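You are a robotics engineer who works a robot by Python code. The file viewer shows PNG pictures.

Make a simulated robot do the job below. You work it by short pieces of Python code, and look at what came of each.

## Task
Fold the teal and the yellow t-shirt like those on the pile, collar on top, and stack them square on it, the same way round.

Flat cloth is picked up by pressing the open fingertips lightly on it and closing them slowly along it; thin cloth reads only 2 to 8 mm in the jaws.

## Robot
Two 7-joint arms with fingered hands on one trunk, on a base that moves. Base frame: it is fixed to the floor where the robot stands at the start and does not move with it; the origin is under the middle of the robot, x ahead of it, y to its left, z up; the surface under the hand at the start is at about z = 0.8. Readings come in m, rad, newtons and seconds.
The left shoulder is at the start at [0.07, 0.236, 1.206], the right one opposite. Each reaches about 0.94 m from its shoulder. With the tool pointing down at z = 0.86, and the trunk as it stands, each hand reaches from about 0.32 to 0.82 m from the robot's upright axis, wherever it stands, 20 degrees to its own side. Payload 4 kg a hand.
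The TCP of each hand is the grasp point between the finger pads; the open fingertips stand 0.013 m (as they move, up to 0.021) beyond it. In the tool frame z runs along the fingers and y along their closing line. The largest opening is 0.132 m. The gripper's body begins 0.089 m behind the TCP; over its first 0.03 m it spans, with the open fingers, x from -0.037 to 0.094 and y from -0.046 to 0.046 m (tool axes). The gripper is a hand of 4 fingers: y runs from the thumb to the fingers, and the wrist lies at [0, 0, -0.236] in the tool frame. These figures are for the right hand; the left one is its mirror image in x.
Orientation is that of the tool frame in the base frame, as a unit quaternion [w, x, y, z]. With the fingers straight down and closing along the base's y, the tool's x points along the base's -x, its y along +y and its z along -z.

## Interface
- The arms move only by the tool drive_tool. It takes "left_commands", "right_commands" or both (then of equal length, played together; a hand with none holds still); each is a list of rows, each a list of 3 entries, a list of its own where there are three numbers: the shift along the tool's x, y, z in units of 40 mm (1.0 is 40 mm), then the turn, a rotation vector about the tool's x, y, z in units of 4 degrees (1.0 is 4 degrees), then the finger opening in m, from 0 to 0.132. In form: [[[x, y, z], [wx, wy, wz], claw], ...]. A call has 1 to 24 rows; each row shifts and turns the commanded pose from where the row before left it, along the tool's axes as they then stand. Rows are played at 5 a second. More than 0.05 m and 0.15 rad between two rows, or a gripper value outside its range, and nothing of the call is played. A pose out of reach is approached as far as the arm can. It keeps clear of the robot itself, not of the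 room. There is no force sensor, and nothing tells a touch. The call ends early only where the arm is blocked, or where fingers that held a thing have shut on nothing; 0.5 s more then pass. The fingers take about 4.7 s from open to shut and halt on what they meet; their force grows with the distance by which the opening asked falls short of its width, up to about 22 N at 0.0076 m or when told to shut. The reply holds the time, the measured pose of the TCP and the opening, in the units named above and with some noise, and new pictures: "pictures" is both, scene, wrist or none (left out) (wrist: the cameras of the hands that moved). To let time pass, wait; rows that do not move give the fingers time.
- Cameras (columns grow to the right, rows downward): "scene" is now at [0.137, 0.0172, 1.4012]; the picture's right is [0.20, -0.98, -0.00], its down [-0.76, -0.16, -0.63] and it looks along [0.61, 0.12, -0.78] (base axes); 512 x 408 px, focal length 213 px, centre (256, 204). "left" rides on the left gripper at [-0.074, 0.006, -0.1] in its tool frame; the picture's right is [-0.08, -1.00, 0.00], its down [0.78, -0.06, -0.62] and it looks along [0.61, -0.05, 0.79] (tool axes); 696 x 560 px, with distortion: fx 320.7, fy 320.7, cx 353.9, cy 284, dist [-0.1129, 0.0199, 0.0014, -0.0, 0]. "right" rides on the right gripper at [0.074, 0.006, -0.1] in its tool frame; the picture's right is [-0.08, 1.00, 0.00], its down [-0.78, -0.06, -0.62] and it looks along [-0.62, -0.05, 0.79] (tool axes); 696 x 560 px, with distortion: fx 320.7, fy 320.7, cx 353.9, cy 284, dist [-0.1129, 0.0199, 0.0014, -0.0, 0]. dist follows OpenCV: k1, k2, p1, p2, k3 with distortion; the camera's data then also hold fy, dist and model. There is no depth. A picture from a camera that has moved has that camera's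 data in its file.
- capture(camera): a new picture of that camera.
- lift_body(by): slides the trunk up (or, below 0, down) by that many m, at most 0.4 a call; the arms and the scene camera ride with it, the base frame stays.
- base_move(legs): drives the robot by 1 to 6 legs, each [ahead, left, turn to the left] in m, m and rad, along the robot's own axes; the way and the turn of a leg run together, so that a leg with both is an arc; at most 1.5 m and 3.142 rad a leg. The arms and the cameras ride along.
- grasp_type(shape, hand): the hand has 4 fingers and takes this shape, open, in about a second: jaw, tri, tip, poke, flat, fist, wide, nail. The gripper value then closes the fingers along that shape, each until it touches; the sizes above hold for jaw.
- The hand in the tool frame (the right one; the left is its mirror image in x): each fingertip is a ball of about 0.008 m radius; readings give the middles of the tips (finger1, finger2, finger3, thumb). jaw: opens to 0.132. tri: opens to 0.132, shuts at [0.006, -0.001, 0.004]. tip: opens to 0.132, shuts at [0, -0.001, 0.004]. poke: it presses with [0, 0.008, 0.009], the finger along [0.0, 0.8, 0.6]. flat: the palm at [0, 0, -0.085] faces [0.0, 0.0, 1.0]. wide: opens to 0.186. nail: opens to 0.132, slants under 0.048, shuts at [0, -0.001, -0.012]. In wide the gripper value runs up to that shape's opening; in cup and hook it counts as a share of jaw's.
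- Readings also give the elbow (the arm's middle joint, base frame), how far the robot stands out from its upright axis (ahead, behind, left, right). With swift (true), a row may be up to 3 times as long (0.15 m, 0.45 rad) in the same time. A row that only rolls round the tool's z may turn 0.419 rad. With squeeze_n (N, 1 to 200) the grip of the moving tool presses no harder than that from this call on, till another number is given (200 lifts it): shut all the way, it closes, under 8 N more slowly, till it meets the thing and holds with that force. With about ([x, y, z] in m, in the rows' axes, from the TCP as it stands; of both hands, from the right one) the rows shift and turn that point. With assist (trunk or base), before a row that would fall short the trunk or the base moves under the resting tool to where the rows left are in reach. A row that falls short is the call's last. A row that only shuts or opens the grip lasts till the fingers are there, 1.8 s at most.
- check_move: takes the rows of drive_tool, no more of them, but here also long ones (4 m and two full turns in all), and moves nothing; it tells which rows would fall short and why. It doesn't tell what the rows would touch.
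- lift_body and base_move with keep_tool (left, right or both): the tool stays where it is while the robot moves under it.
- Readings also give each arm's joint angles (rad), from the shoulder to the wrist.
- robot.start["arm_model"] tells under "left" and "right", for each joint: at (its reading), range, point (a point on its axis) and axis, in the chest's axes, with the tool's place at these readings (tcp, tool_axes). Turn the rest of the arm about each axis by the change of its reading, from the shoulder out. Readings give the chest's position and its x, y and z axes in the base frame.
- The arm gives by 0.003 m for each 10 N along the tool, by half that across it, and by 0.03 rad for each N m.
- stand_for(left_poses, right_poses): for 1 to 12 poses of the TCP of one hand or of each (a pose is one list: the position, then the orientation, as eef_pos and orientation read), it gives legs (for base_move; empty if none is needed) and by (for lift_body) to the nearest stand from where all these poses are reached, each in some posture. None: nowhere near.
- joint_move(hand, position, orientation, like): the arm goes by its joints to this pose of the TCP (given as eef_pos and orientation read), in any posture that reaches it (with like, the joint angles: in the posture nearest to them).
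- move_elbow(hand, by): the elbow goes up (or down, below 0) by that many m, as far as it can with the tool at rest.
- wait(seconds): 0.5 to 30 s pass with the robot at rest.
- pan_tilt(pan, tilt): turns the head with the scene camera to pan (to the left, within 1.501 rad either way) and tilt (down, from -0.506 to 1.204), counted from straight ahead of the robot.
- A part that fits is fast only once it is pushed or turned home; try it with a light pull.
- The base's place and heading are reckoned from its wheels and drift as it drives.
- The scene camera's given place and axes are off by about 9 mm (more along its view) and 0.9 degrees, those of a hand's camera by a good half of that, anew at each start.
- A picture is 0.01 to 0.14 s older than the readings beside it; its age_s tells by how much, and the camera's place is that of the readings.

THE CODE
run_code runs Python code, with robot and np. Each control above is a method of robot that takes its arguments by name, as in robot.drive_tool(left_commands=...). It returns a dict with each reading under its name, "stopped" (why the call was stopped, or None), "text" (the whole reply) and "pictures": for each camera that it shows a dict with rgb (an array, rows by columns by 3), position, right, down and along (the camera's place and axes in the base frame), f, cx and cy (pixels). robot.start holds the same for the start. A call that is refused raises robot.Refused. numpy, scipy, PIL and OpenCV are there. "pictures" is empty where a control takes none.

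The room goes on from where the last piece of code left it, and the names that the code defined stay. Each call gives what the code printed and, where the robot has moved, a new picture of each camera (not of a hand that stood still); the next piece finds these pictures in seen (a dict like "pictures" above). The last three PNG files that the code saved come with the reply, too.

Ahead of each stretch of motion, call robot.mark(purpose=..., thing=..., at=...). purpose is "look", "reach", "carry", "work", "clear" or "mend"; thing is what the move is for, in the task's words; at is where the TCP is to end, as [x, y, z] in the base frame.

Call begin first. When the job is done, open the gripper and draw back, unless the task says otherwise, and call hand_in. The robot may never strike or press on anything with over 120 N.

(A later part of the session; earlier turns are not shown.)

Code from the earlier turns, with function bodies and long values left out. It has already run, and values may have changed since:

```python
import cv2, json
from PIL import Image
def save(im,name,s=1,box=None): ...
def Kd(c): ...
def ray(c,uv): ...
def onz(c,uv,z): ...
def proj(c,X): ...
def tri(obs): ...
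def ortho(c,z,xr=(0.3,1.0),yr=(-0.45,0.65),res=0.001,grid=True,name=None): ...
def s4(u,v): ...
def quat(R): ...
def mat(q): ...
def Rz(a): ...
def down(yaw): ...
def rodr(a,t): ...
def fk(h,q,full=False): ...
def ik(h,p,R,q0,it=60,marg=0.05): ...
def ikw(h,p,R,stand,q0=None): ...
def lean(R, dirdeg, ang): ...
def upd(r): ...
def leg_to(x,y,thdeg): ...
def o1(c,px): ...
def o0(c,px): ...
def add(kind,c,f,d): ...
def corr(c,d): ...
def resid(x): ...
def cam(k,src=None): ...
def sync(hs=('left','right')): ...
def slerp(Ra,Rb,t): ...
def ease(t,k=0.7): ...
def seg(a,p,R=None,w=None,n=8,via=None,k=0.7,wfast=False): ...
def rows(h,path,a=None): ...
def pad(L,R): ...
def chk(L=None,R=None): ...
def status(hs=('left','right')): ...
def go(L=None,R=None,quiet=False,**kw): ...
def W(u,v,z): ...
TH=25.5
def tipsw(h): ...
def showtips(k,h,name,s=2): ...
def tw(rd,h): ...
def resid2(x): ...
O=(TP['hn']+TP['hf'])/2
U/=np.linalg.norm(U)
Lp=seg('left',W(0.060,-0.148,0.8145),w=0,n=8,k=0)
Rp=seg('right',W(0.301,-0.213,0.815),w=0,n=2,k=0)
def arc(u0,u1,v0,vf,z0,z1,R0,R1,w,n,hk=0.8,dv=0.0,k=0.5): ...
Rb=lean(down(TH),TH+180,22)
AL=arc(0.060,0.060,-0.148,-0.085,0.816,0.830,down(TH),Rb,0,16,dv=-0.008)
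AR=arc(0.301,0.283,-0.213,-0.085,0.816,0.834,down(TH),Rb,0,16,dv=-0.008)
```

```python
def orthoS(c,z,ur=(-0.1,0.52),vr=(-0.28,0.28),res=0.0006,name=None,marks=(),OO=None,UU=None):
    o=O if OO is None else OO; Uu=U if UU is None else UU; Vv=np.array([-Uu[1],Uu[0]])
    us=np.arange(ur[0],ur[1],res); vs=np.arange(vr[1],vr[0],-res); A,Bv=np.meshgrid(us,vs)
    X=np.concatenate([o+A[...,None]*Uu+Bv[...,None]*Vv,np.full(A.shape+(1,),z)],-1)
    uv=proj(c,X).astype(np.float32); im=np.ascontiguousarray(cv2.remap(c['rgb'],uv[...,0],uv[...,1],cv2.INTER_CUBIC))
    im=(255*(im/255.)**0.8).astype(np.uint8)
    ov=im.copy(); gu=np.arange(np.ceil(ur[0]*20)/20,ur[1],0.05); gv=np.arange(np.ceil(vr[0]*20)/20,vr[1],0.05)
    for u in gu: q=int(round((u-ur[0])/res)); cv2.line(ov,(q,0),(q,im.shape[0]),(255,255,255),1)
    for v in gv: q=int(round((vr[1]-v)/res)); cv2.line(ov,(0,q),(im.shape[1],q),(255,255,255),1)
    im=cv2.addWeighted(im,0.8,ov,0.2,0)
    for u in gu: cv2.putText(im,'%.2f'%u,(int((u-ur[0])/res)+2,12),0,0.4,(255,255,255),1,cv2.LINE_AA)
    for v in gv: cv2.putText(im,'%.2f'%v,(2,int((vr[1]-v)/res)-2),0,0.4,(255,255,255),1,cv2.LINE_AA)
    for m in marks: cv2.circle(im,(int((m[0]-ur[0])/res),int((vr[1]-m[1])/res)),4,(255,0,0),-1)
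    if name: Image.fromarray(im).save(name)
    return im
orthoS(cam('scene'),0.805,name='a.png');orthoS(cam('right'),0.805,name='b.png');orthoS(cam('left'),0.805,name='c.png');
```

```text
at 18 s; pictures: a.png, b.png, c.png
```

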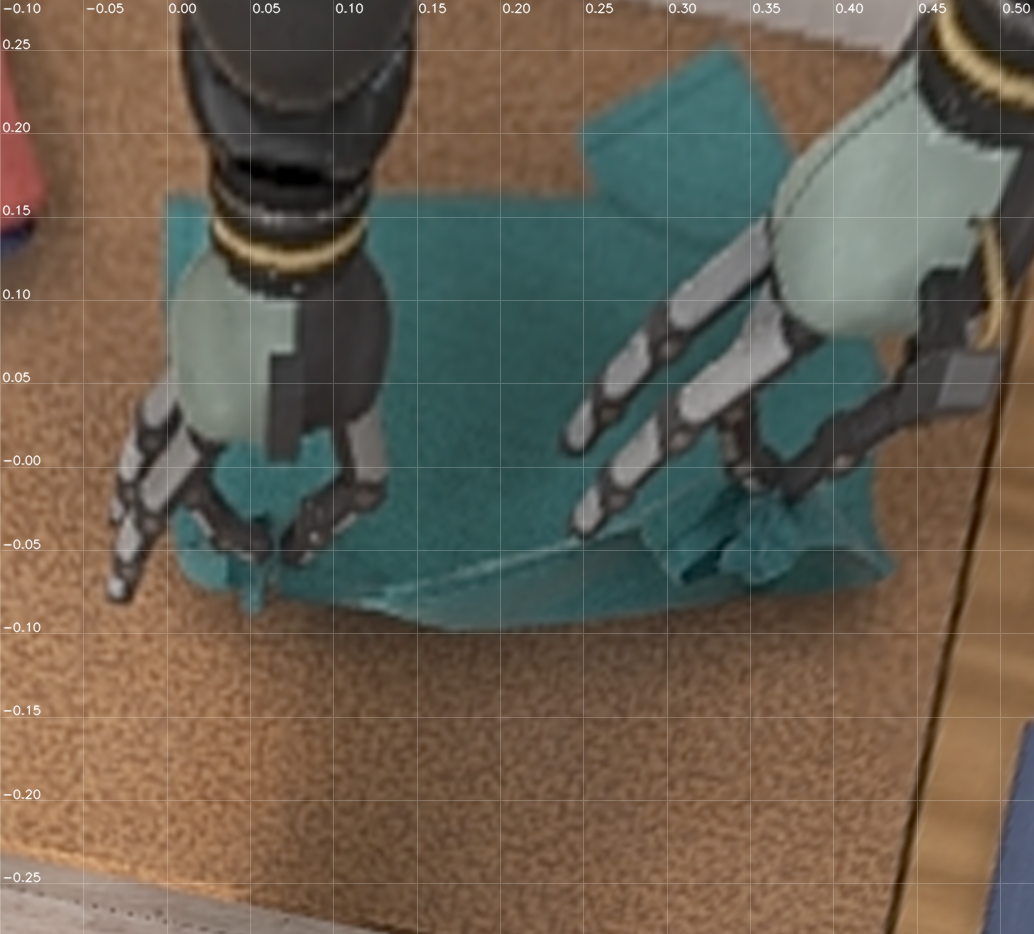

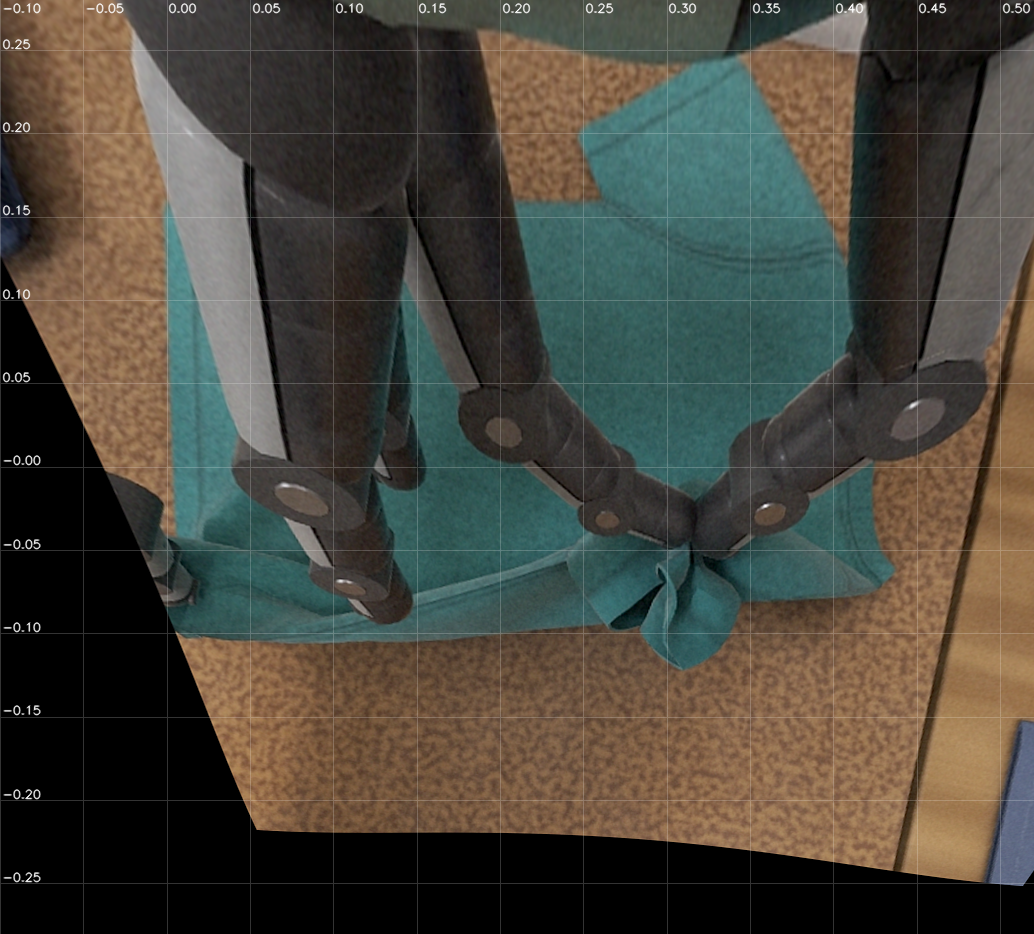

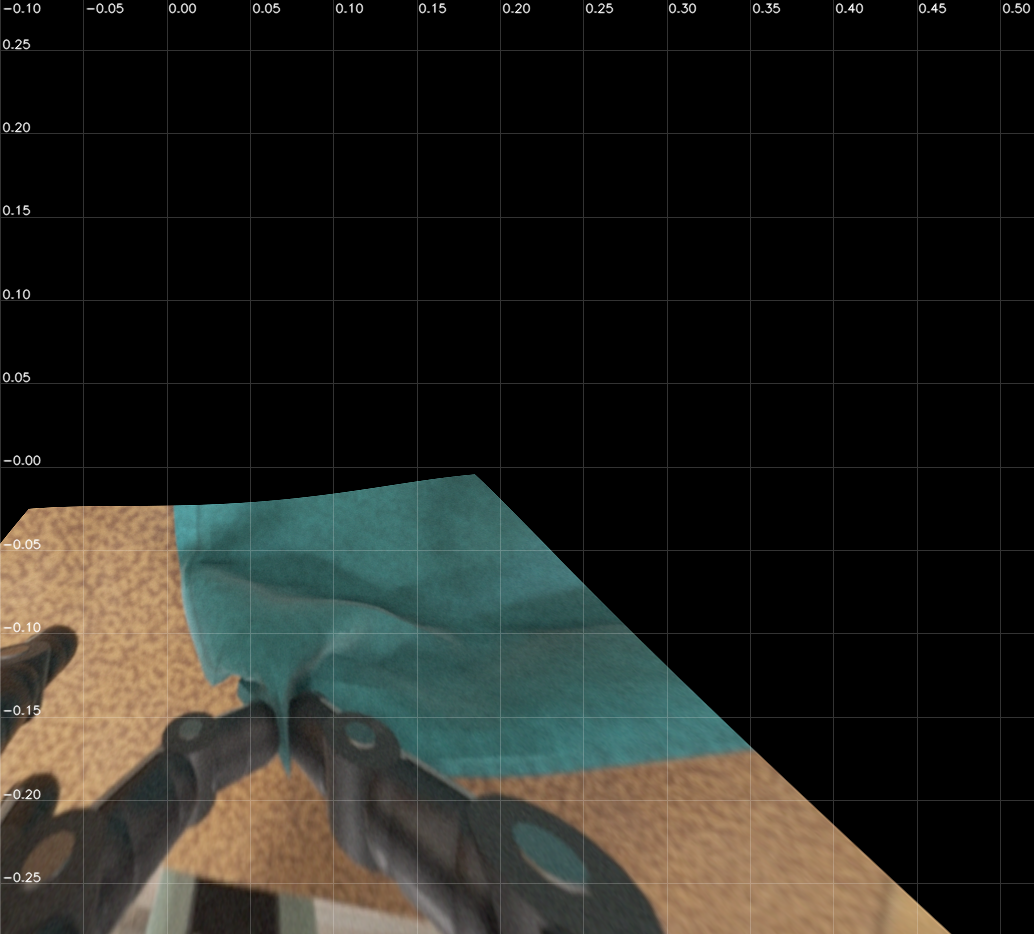

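```python
for a in (30,40,50):
    Rb=lean(down(TH),TH+180,a)
    Lp=seg('left',W(0.060,-0.030,0.836),Rb,n=8,via=[W(0.06,-0.04,0.872)],k=0.4); Rp=seg('right',W(0.283,0.034,0.84),Rb,n=8,via=[W(0.283,0.015,0.92)],k=0.4)
    print(a); chk(Lp,Rp)
```

```text
30
right hand would fall short: row 7, 8 (row 7: joint 3, 5 at its end (1 is at the shoulder); short by 0.006 m and 0.017 rad; the last pose is in reach with the trunk moved by 0.1 m; with assist the robot looks for a place from which the rows are in reach)
left fingertips at the last pose, as now bent (base frame): [[0.639, 0.155, 0.822], [0.654, 0.082, 0.836], [0.603, 0.138, 0.845], [0.661, 0.065, 0.835]]
right fingertips at the last pose, as now bent (base frame): [[0.758, -0.035, 0.849], [0.815, -0.104, 0.841], [0.794, -0.018, 0.826], [0.82, -0.118, 0.838]]
40
left hand would fall short: row 8 (row 8: joint 3 at its end (1 is at the shoulder); short by 0.005 m and 0.035 rad; another posture of the arm reaches the last pose; with assist the robot looks for a place from which the rows are in reach)
right hand would fall short: row 6, 7, 8 (row 6: joint 3, 5 at its end (1 is at the shoulder); short by 0.021 m and 0.07 rad; the last pose is in reach with the trunk moved by 0.05 m; with assist the robot looks for a place from which the rows are in reach)
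left fingertips at the last pose, as now bent (base frame): [[0.636, 0.154, 0.819], [0.653, 0.081, 0.836], [0.604, 0.139, 0.849], [0.661, 0.065, 0.835]]
right fingertips at the last pose, as now bent (base frame): [[0.759, -0.034, 0.852], [0.815, -0.104, 0.841], [0.791, -0.019, 0.823], [0.82, -0.118, 0.838]]
50
left hand would fall short: row 6, 7, 8 (row 6: joint 3 at its end (1 is at the shoulder); short by 0.004 m and 0.035 rad; another posture of the arm reaches the last pose; with assist the robot looks for a place from which the rows are in reach)
right hand would fall short: row 5, 6, 7, 8 (row 5: joint 3, 5 at its end (1 is at the shoulder); short by 0.02 m and 0.087 rad; no clear posture reaches the last pose from here; it does with the base 0.2 m ahead and 0.0 to the left; it does with the tool turned by [0.367, -0.227, -0.279] rad about the base axes; with assist the robot looks for a place from which the rows are in reach)
left fingertips at the last pose, as now bent (base frame): [[0.633, 0.153, 0.817], [0.653, 0.081, 0.836], [0.607, 0.14, 0.852], [0.66, 0.065, 0.836]]
right fingertips at the last pose, as now bent (base frame): [[0.761, -0.033, 0.856], [0.815, -0.104, 0.84], [0.788, -0.02, 0.82], [0.819, -0.118, 0.839]]
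at 19 s; pictures: scene
```

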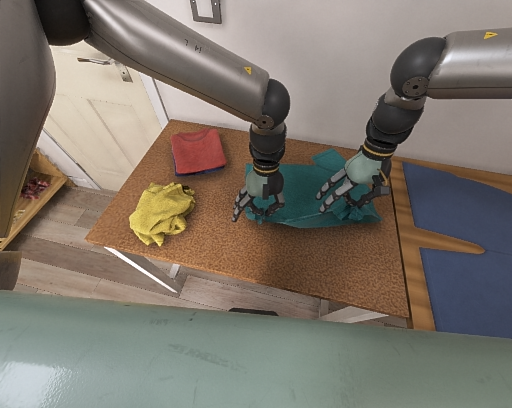

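```python
Lp=seg('left',W(0.058,-0.042,0.834),lean(down(TH),TH+180,35),n=8,via=[W(0.06,-0.05,0.872)],k=0.4); Rp=seg('right',W(0.287,0.018,0.839),lean(down(TH),TH+180,26),n=8,via=[W(0.283,0.0,0.92)],k=0.4)
r=go(Lp,Rp,pictures='both')
def views(z=0.805,src=None,**kw):
    src=src or r['pictures']
    for k,nm in zip(('scene','right','left'),'abc'):
        if k in src: orthoS(cam(k,src),z,name=nm+'.png',**kw)
views()
```

```text
left p [0.6456, 0.0744, 0.8349] err mm [-0.  -0.5  0.9] rot [-0.1 -0.3 -0.2] w 0.011 q [ 1.77 -0.15 -2.45  1.11 -0.93  1.14 -1.8 ]
    tips [[-0.024, 0.0778, 0.0045], [0.0002, 0.0043, 0.0012], [0.0232, 0.0779, 0.0049], [0.0001, -0.0123, 0.0016]]
right p [0.7987, -0.1064, 0.8393] err mm [-0.2 -0.9  0.3] rot [ 0.2  0.1 -0. ] w 0.0084 q [ 1.74  0.16 -2.44  0.96 -1.37  0.89  0.55]
    tips [[0.0228, 0.0774, 0.0037], [-0.0002, -0.0088, -0.0003], [-0.0226, 0.0775, 0.0033], [-0.0001, -0.0244, 0.0025]]
at 21 s; pictures: scene, right, left, a.png, b.png, c.png
```

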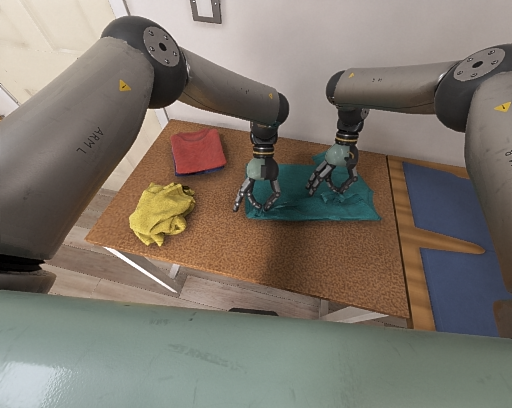

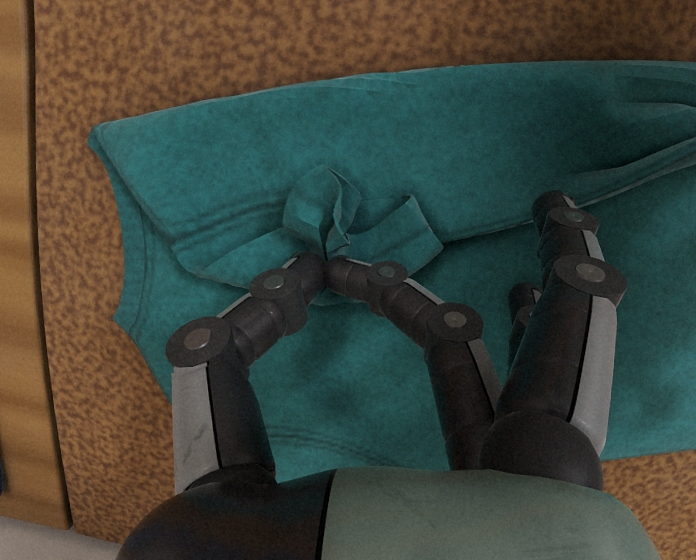

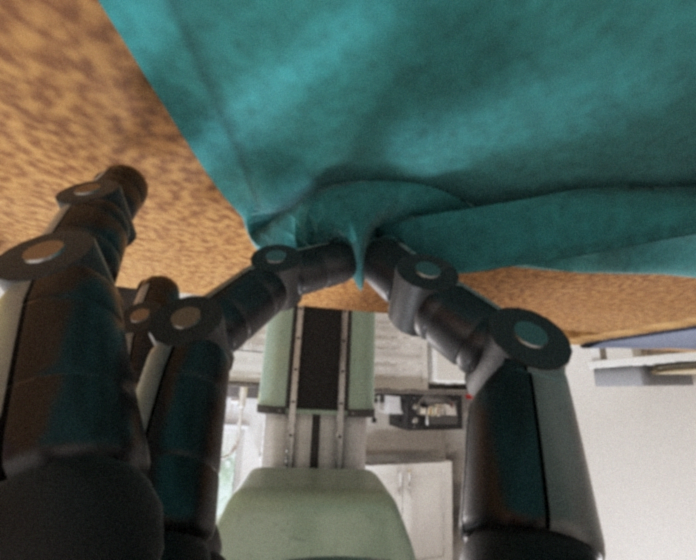

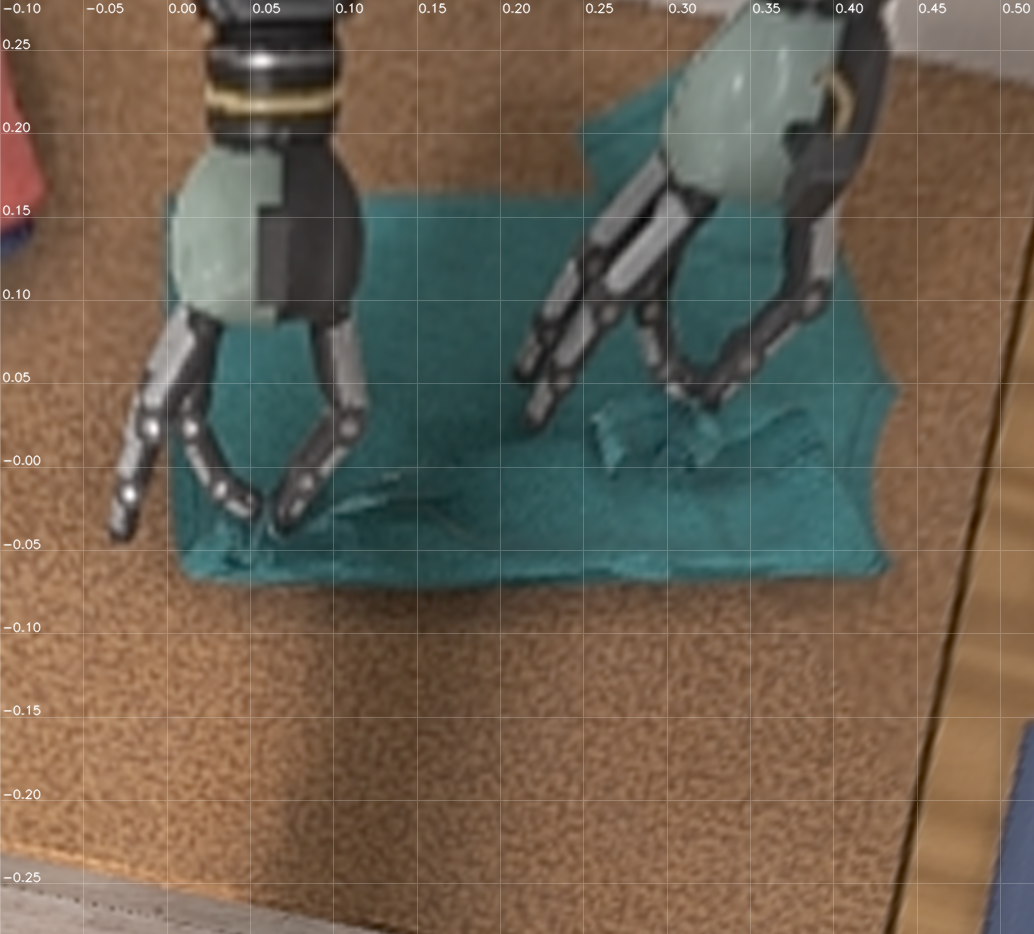

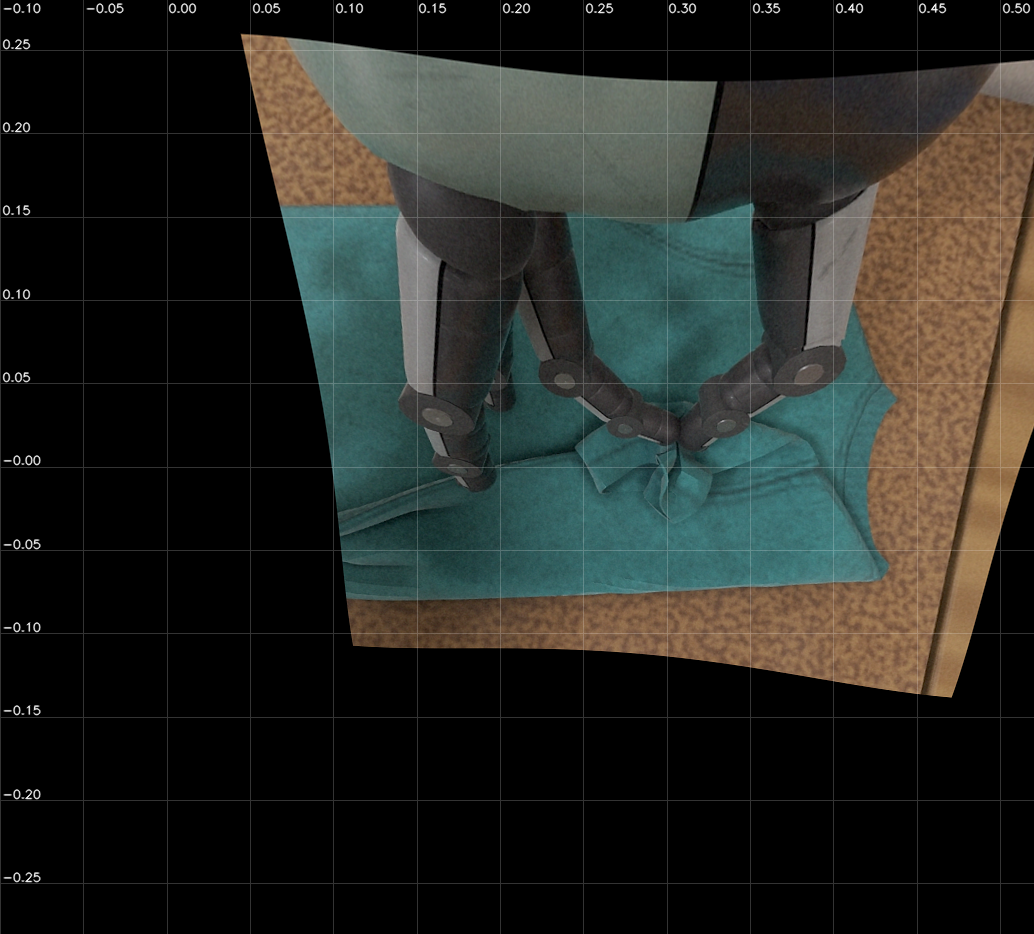

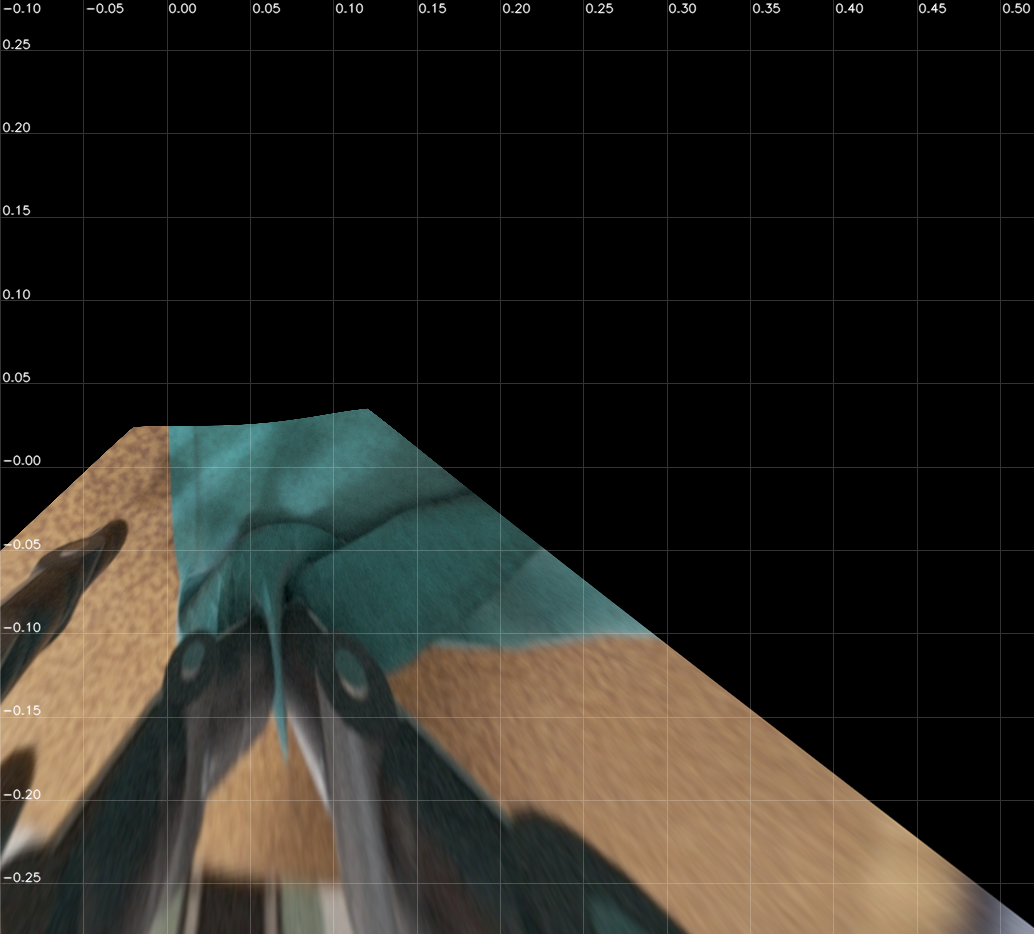

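```python
robot.mark(purpose='mend',thing='teal t-shirt, move the near crease outward',at=W(0.303,-0.02,0.84).tolist())
Lp=seg('left',W(0.056,-0.108,0.856),lean(down(TH),TH+180,35),n=7,via=[W(0.058,-0.06,0.868)],k=0.5)
Rp=seg('right',W(0.303,-0.112,0.892),lean(down(TH),TH+180,20),n=7,via=[W(0.303,-0.03,0.915)],k=0.5)
chk(Lp,Rp)
r=go(Lp,Rp,pictures='both'); views()
```

```text
every row is in reach
left fingertips at the last pose, as now bent (base frame): [[0.565, 0.125, 0.84], [0.581, 0.051, 0.856], [0.531, 0.109, 0.867], [0.589, 0.035, 0.855]]
right fingertips at the last pose, as now bent (base frame): [[0.634, -0.116, 0.897], [0.692, -0.185, 0.892], [0.673, -0.098, 0.881], [0.698, -0.199, 0.89]]
left p [0.5838, 0.0466, 0.8562] err mm [-1.5 -1.5  0.2] rot [-0.2  0.2  0.1] w 0.011 q [ 1.83  0.02 -2.24  1.46 -0.97  0.93 -1.64]
    tips [[-0.024, 0.0778, 0.0045], [0.0002, 0.0043, 0.0012], [0.0232, 0.0779, 0.0049], [0.0001, -0.0123, 0.0016]]
right p [0.6889, -0.1771, 0.8912] err mm [ 0.2 -0.9 -0.8] rot [ 0.   0.1 -0.1] w 0.0084 q [ 2.02  0.65 -2.26  1.88 -1.26  0.52  1.03]
    tips [[0.0228, 0.0774, 0.0037], [-0.0002, -0.0088, -0.0003], [-0.0226, 0.0775, 0.0033], [-0.0001, -0.0244, 0.0025]]
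at 24 s; pictures: scene, right, left, a.png, b.png, c.png
```

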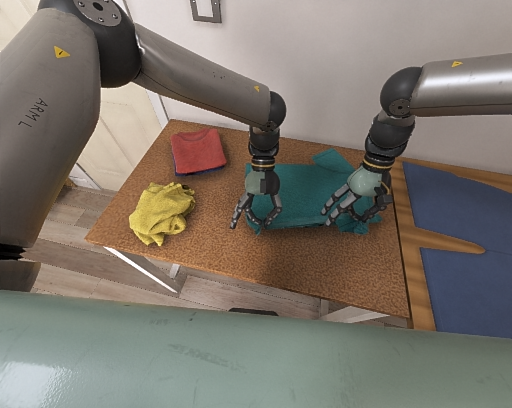

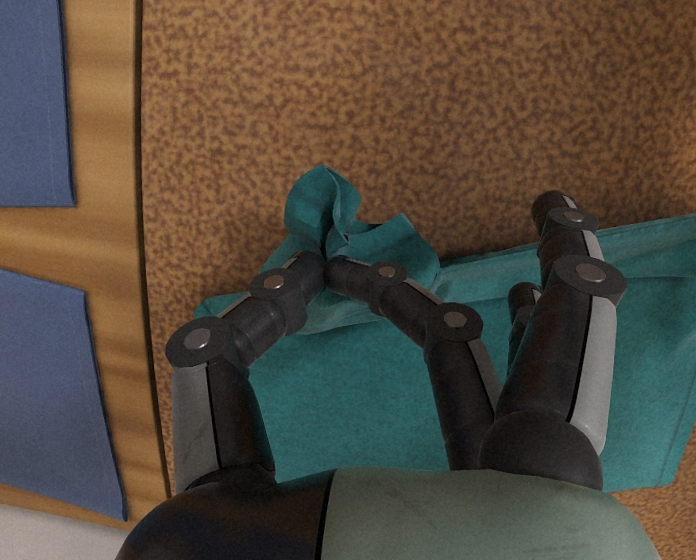

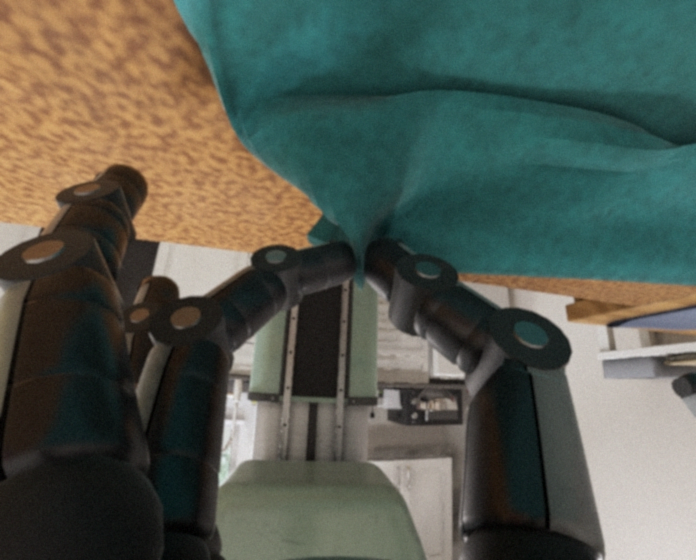

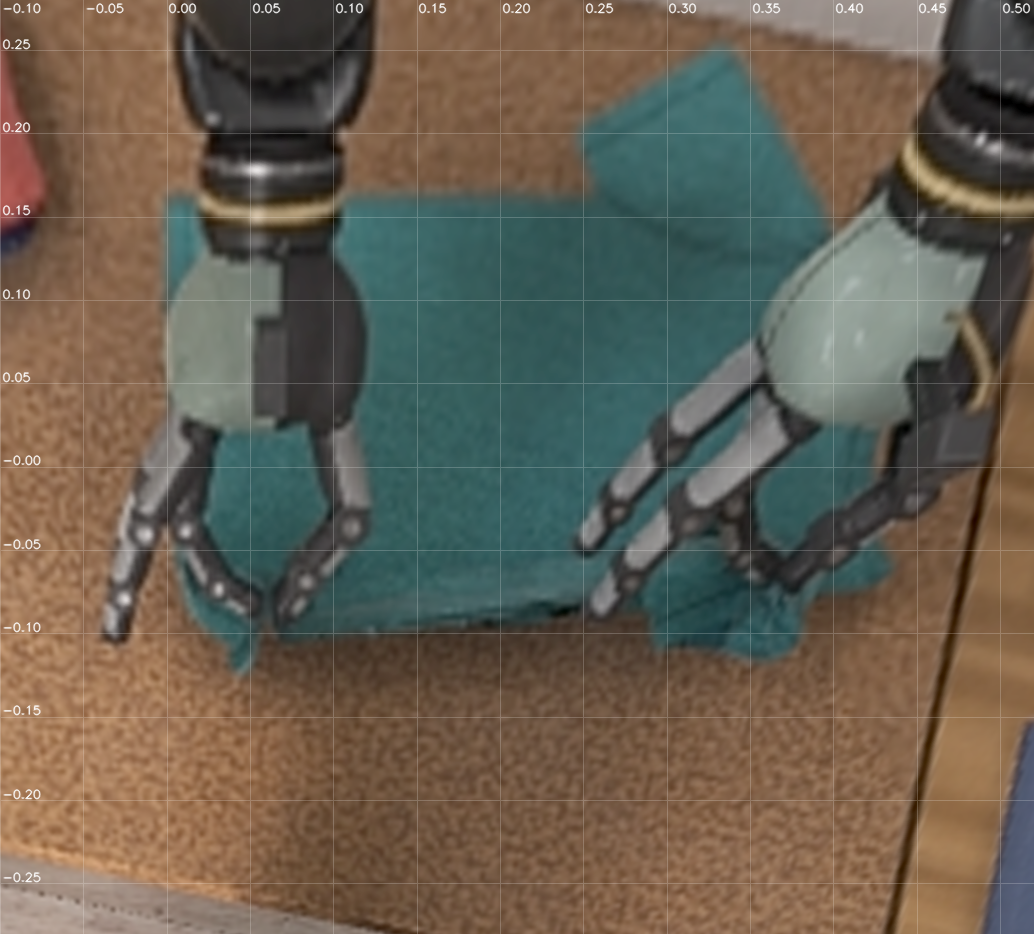

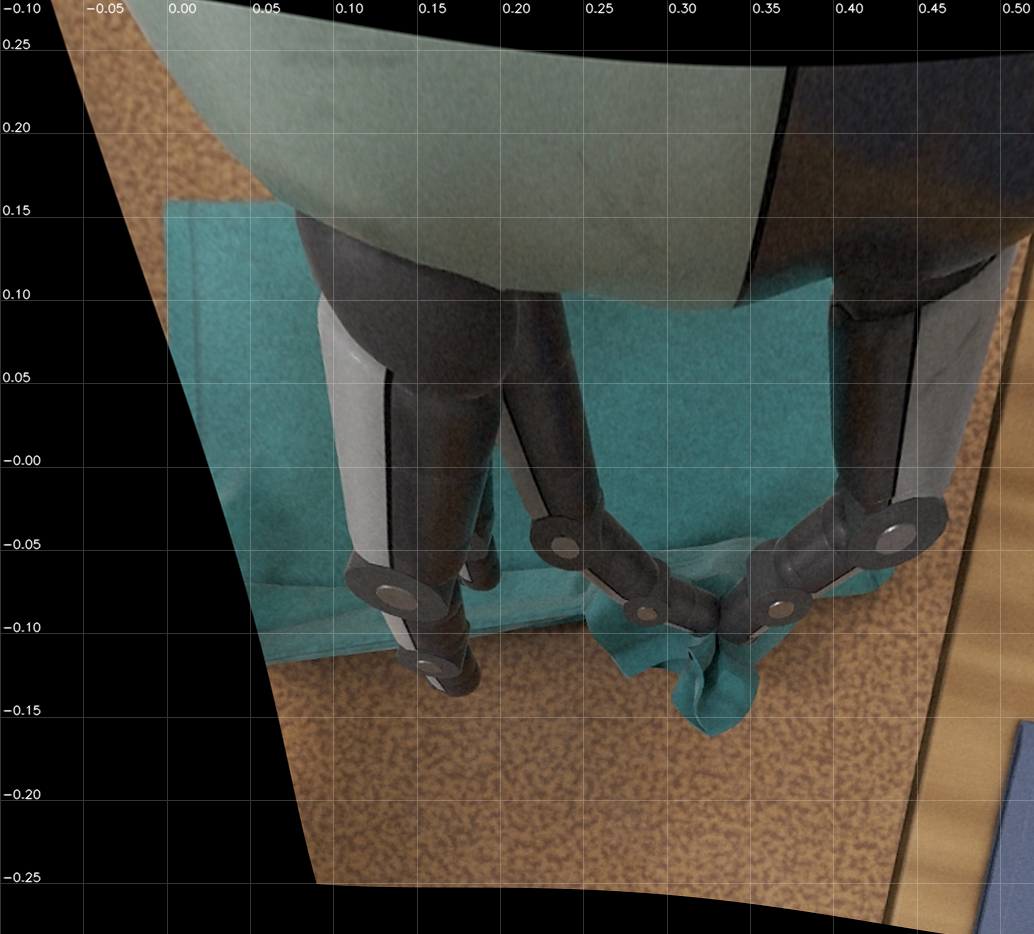

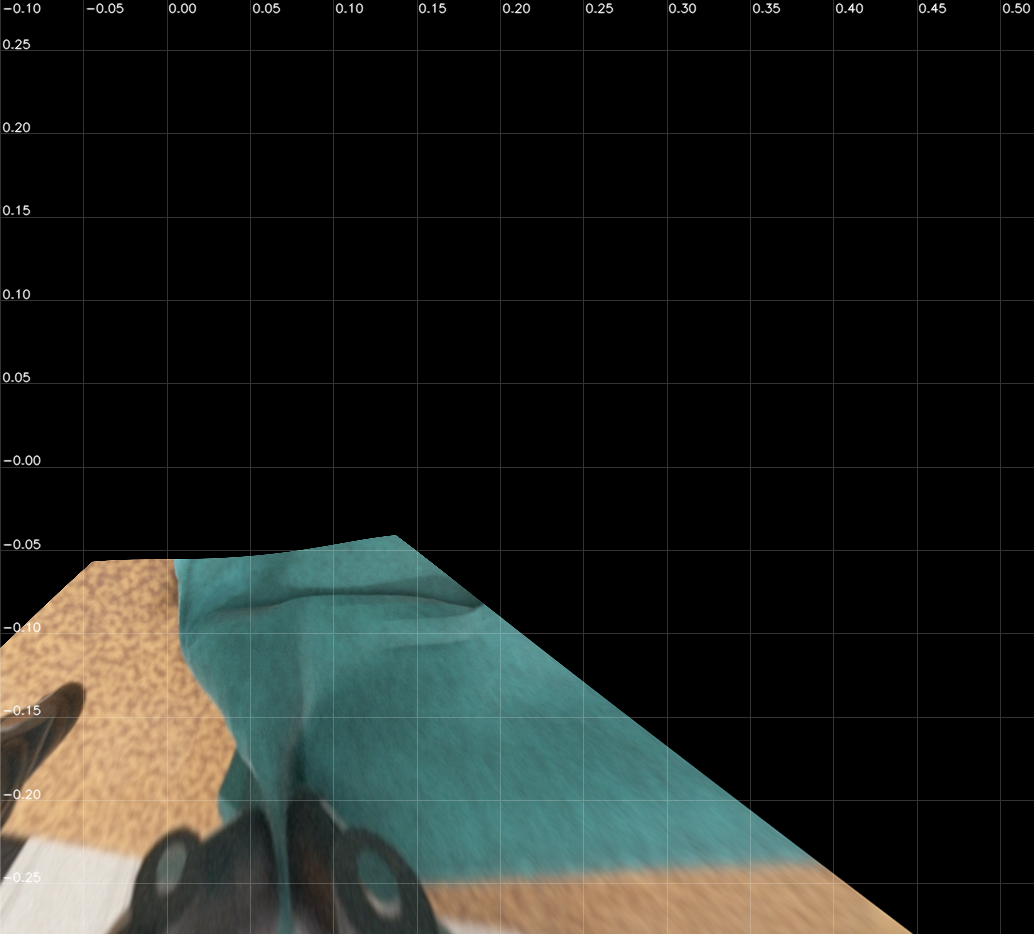

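```python
robot.mark(purpose='mend',thing='teal t-shirt, open the pleat and regrip the hem corner',at=W(0.045,-0.154,0.82).tolist())
Lp=seg('left',W(0.058,-0.155,0.8185),down(TH),n=7,via=[W(0.058,-0.145,0.848)],k=0.5)
Rp=seg('right',W(0.305,-0.188,0.862),lean(down(TH),TH+180,8),n=7,via=[W(0.305,-0.165,0.89)],k=0.5)
Lp+=seg(Lp[-1],W(0.046,-0.155,0.819),w=0.034,n=6,k=0)
Lp+=seg(Lp[-1],W(0.03,-0.152,0.845),down(TH+90),w=0.030,n=12,via=[W(0.046,-0.155,0.86)],k=0.2)
chk(Lp,Rp)
r=go(Lp,Rp,pictures='both'); views()
```

```text
every row is in reach
left fingertips at the last pose, as now bent (base frame): [[0.453, 0.039, 0.842], [0.529, 0.05, 0.845], [0.473, -0.003, 0.842], [0.545, 0.057, 0.844]]
right fingertips at the last pose, as now bent (base frame): [[0.566, -0.151, 0.862], [0.624, -0.22, 0.862], [0.607, -0.132, 0.855], [0.631, -0.233, 0.859]]
left p [0.5328, 0.0522, 0.8458] err mm [-1.6 -0.3  0.8] rot [-0.1 -0.1 -0. ] w 0.0304 q [ 1.82  0.2  -1.98  2.14 -1.14  0.02  0.39]
    tips [[-0.0235, 0.1029, -0.012], [0.0, 0.0242, 0.0046], [0.0233, 0.103, -0.0115], [-0.0001, -0.025, 0.0032]]
right p [0.6201, -0.2117, 0.8621] err mm [-0.9 -0.7  0.1] rot [ 0.1  0.1 -0.1] w 0.0084 q [ 2.01  0.9  -2.24  2.32 -1.2   0.12  1.26]
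    tips [[0.0228, 0.0774, 0.0037], [-0.0002, -0.0088, -0.0003], [-0.0226, 0.0775, 0.0033], [-0.0001, -0.0244, 0.0025]]
at 30 s; pictures: scene, right, left, a.png, b.png, c.png
```

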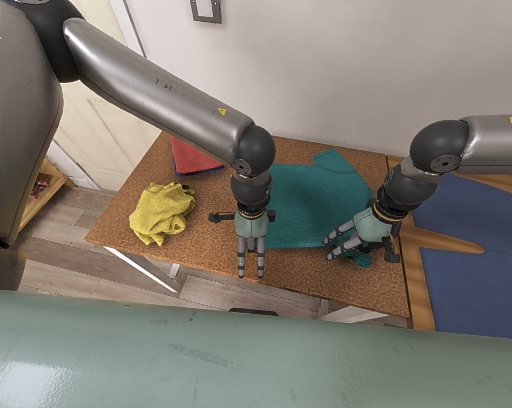

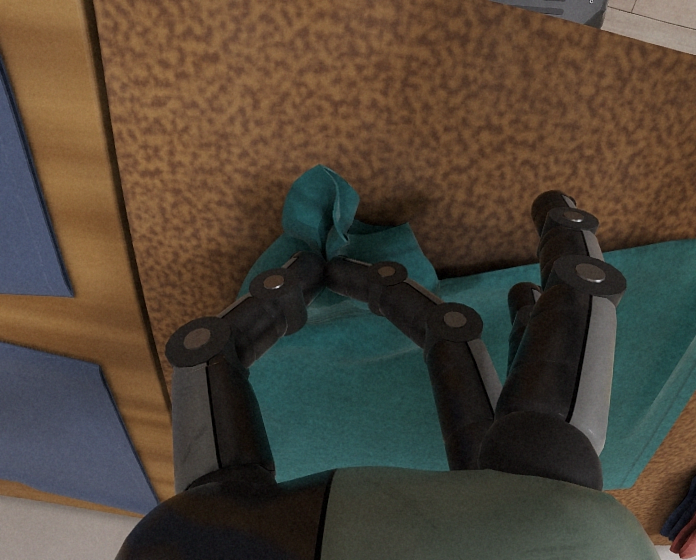

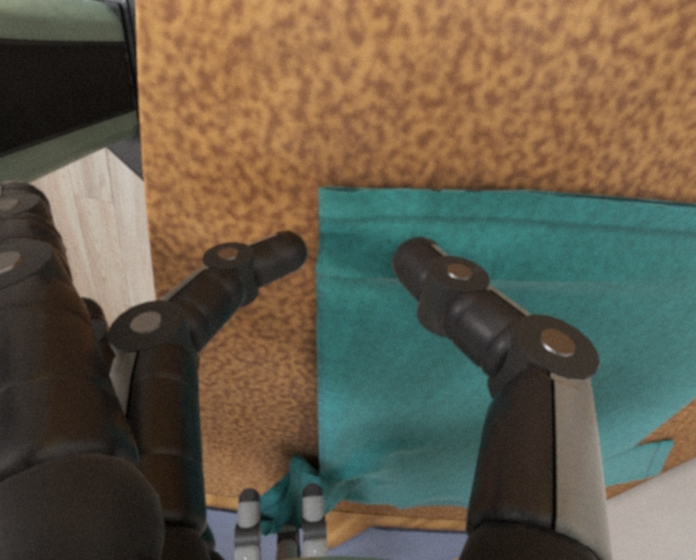

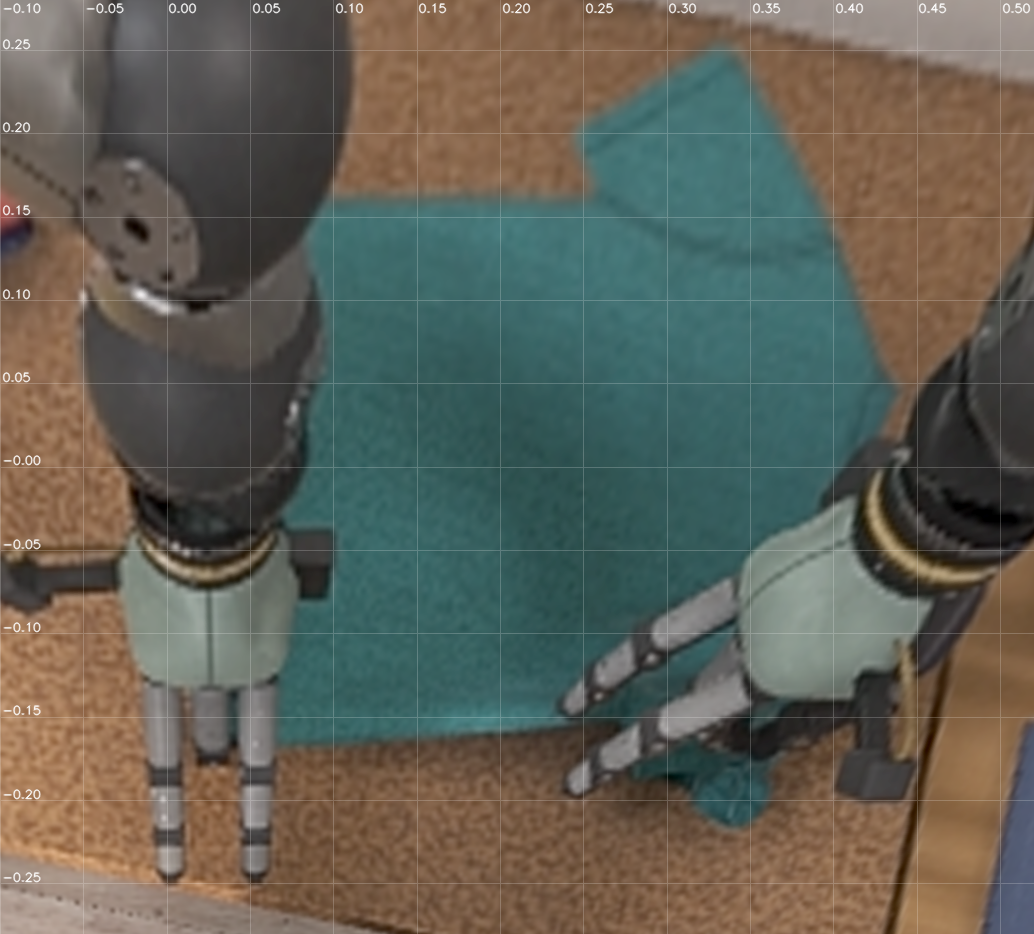

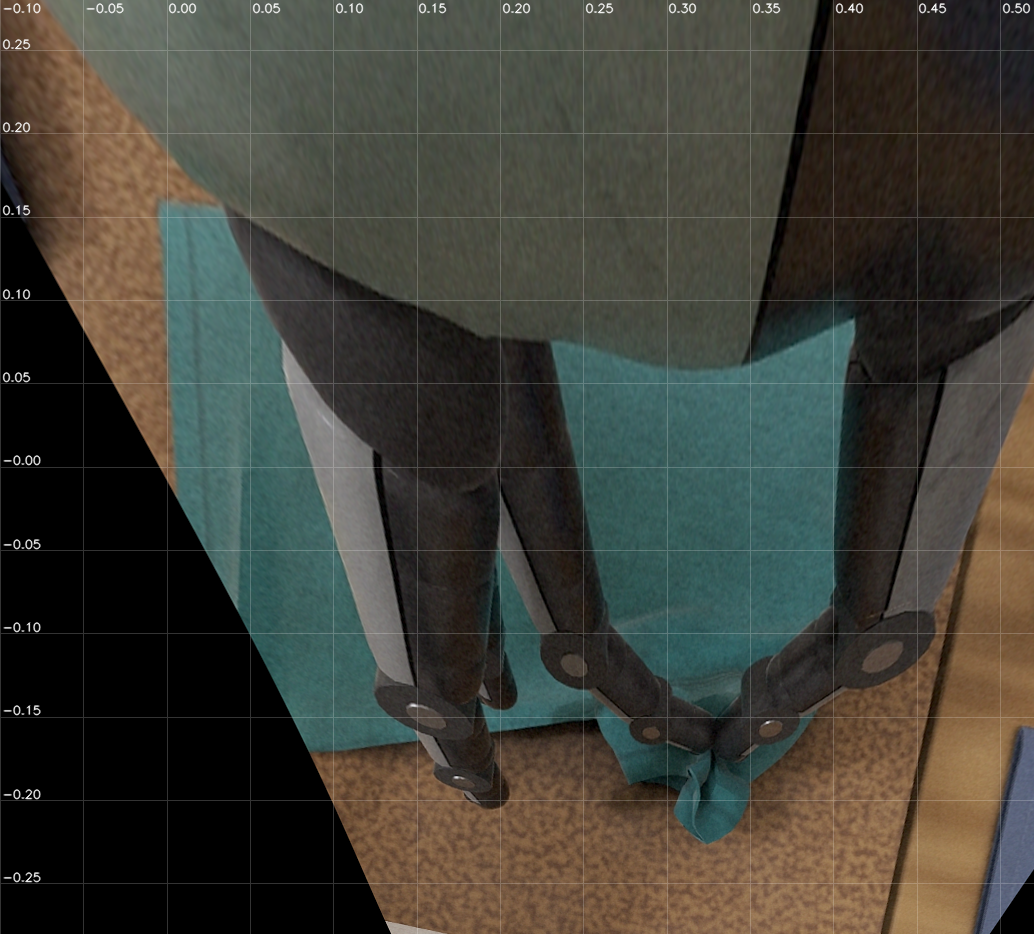

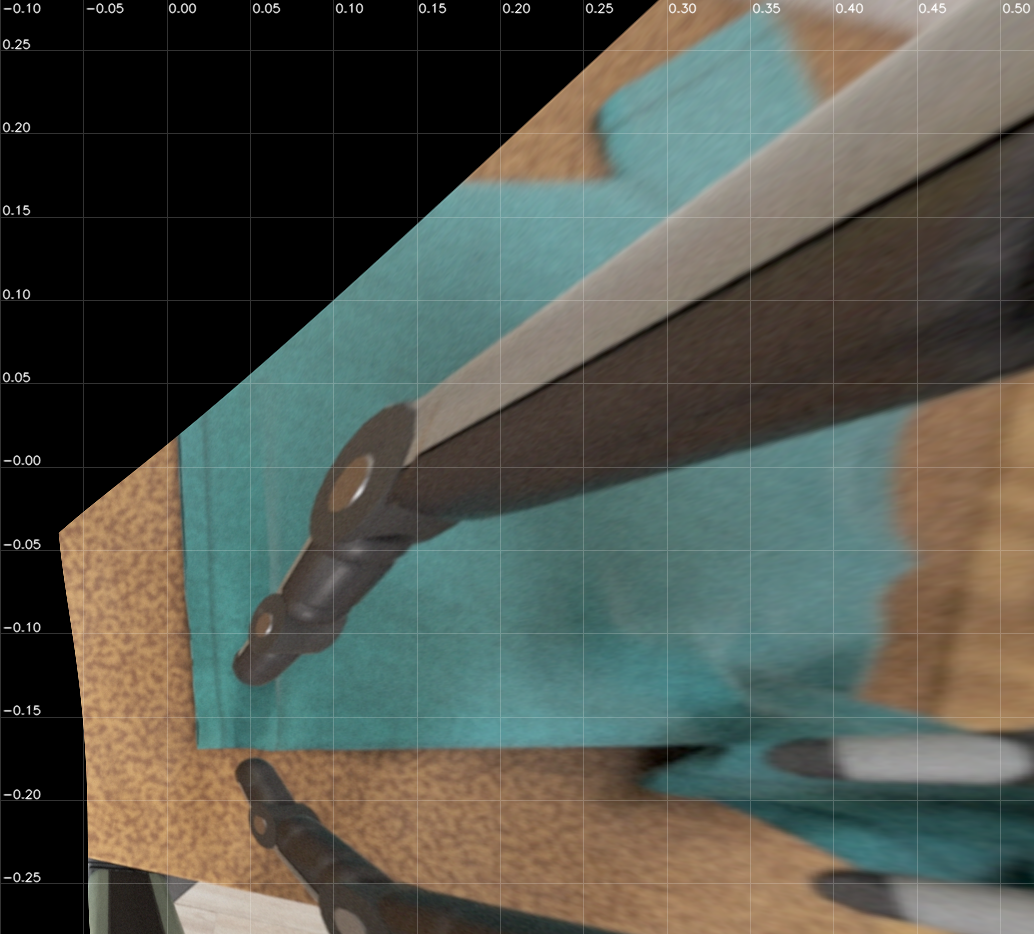

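```python
robot.mark(purpose='reach',thing='teal t-shirt, near hem corner',at=W(0.036,-0.146,0.816).tolist())
Lp=seg('left',W(0.036,-0.1525,0.8152),w=0.026,n=4,wfast=True)
Lp+=[Lp[-1]]
Lp+=seg(Lp[-1],W(0.036,-0.145,0.8155),w=0,n=5,k=0)
r=go(Lp+[Lp[-1]]*2)
```

```text
left p [0.5423, 0.0496, 0.8171] err mm [-1.  -0.5  1.6] rot [ 0.1 -0.3 -0.2] w 0.0004 q [ 1.76  0.17 -2.02  2.07 -1.12 -0.04  0.34]
    tips [[-0.0238, 0.1017, -0.0099], [-0.0003, 0.003, 0.0057], [0.0231, 0.1004, -0.0096], [0.0001, -0.0142, 0.0032]]
at 33 s; pictures: scene, left
```

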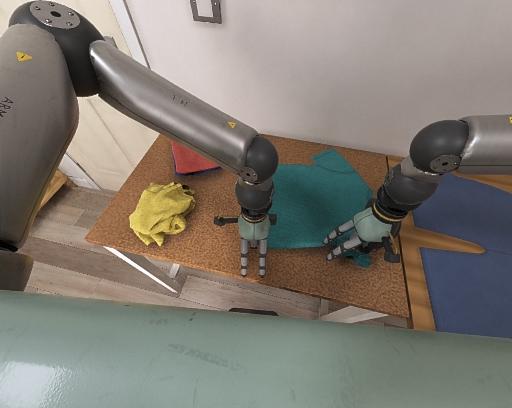

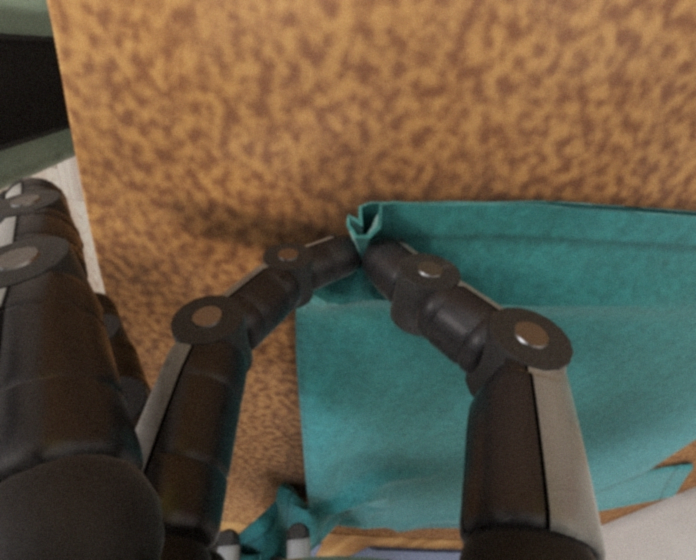

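```python
robot.mark(purpose='work',thing='teal t-shirt, fold near side in',at=W(0.303,-0.015,0.838).tolist())
Lp=seg('left',W(0.034,-0.132,0.840),lean(down(TH+90),TH+180,10),n=4,via=[W(0.036,-0.145,0.83)],k=0.3)
r=go(Lp)
```

```text
left p [0.5523, 0.0561, 0.8415] err mm [-1.8 -1.5  1.5] rot [-0.  -0.2 -0.1] w 0.0 q [ 1.78  0.23 -1.98  1.94 -1.12  0.22  0.18]
    tips [[-0.0226, 0.0774, 0.0044], [0.0, 0.0045, 0.006], [0.0229, 0.078, 0.0041], [0.0002, -0.0133, 0.003]]
at 34 s; pictures: scene, left
```

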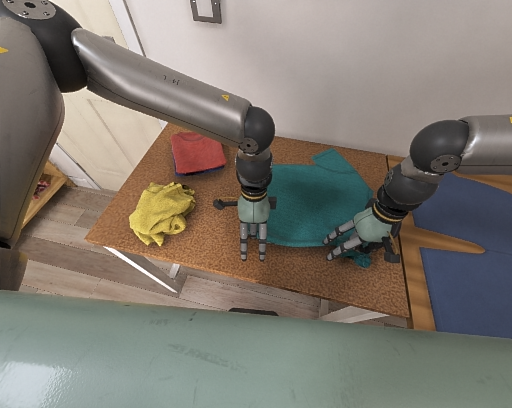

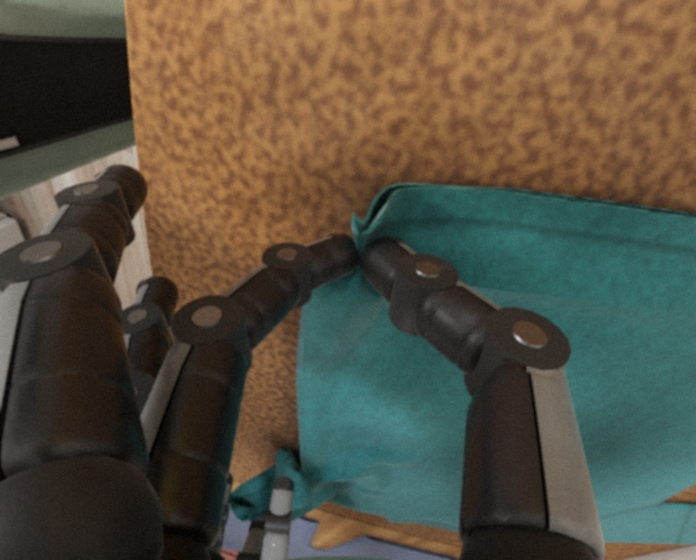

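```python
Lp=seg('left',W(0.030,-0.046,0.834),lean(down(TH+90),TH+180,32),n=12,via=[W(0.034,-0.115,0.868),W(0.03,-0.06,0.868)],k=0.5)
Rp=seg('right',W(0.305,-0.030,0.840),lean(down(TH),TH+180,28),n=12,via=[W(0.305,-0.15,0.90),W(0.305,-0.06,0.89)],k=0.5)
chk(Lp,Rp)
r=go(Lp,Rp,pictures='both'); views()
```

```text
every row is in reach
left fingertips at the last pose, as now bent (base frame): [[0.557, 0.089, 0.873], [0.623, 0.094, 0.832], [0.577, 0.047, 0.873], [0.637, 0.101, 0.826]]
right fingertips at the last pose, as now bent (base frame): [[0.709, -0.082, 0.848], [0.767, -0.151, 0.841], [0.746, -0.065, 0.826], [0.772, -0.166, 0.838]]
left p [0.629, 0.0976, 0.8352] err mm [-0.9 -0.8  1.2] rot [-0.2 -0.1  0.2] w 0.0 q [ 1.72  0.   -2.22  1.19 -1.22  0.9  -0.39]
    tips [[-0.0226, 0.0774, 0.0044], [0.0, 0.0045, 0.006], [0.0227, 0.0772, 0.0038], [0.0002, -0.0133, 0.003]]
right p [0.7632, -0.144, 0.8406] err mm [-0.2 -1.5  0.6] rot [ 0.2 -0.2 -0.2] w 0.0084 q [ 1.79  0.33 -2.36  1.25 -1.34  0.75  0.68]
    tips [[0.0228, 0.0774, 0.0037], [-0.0002, -0.0088, -0.0003], [-0.0226, 0.0775, 0.0033], [-0.0001, -0.0244, 0.0025]]
at 38 s; pictures: scene, right, left, a.png, b.png, c.png
```

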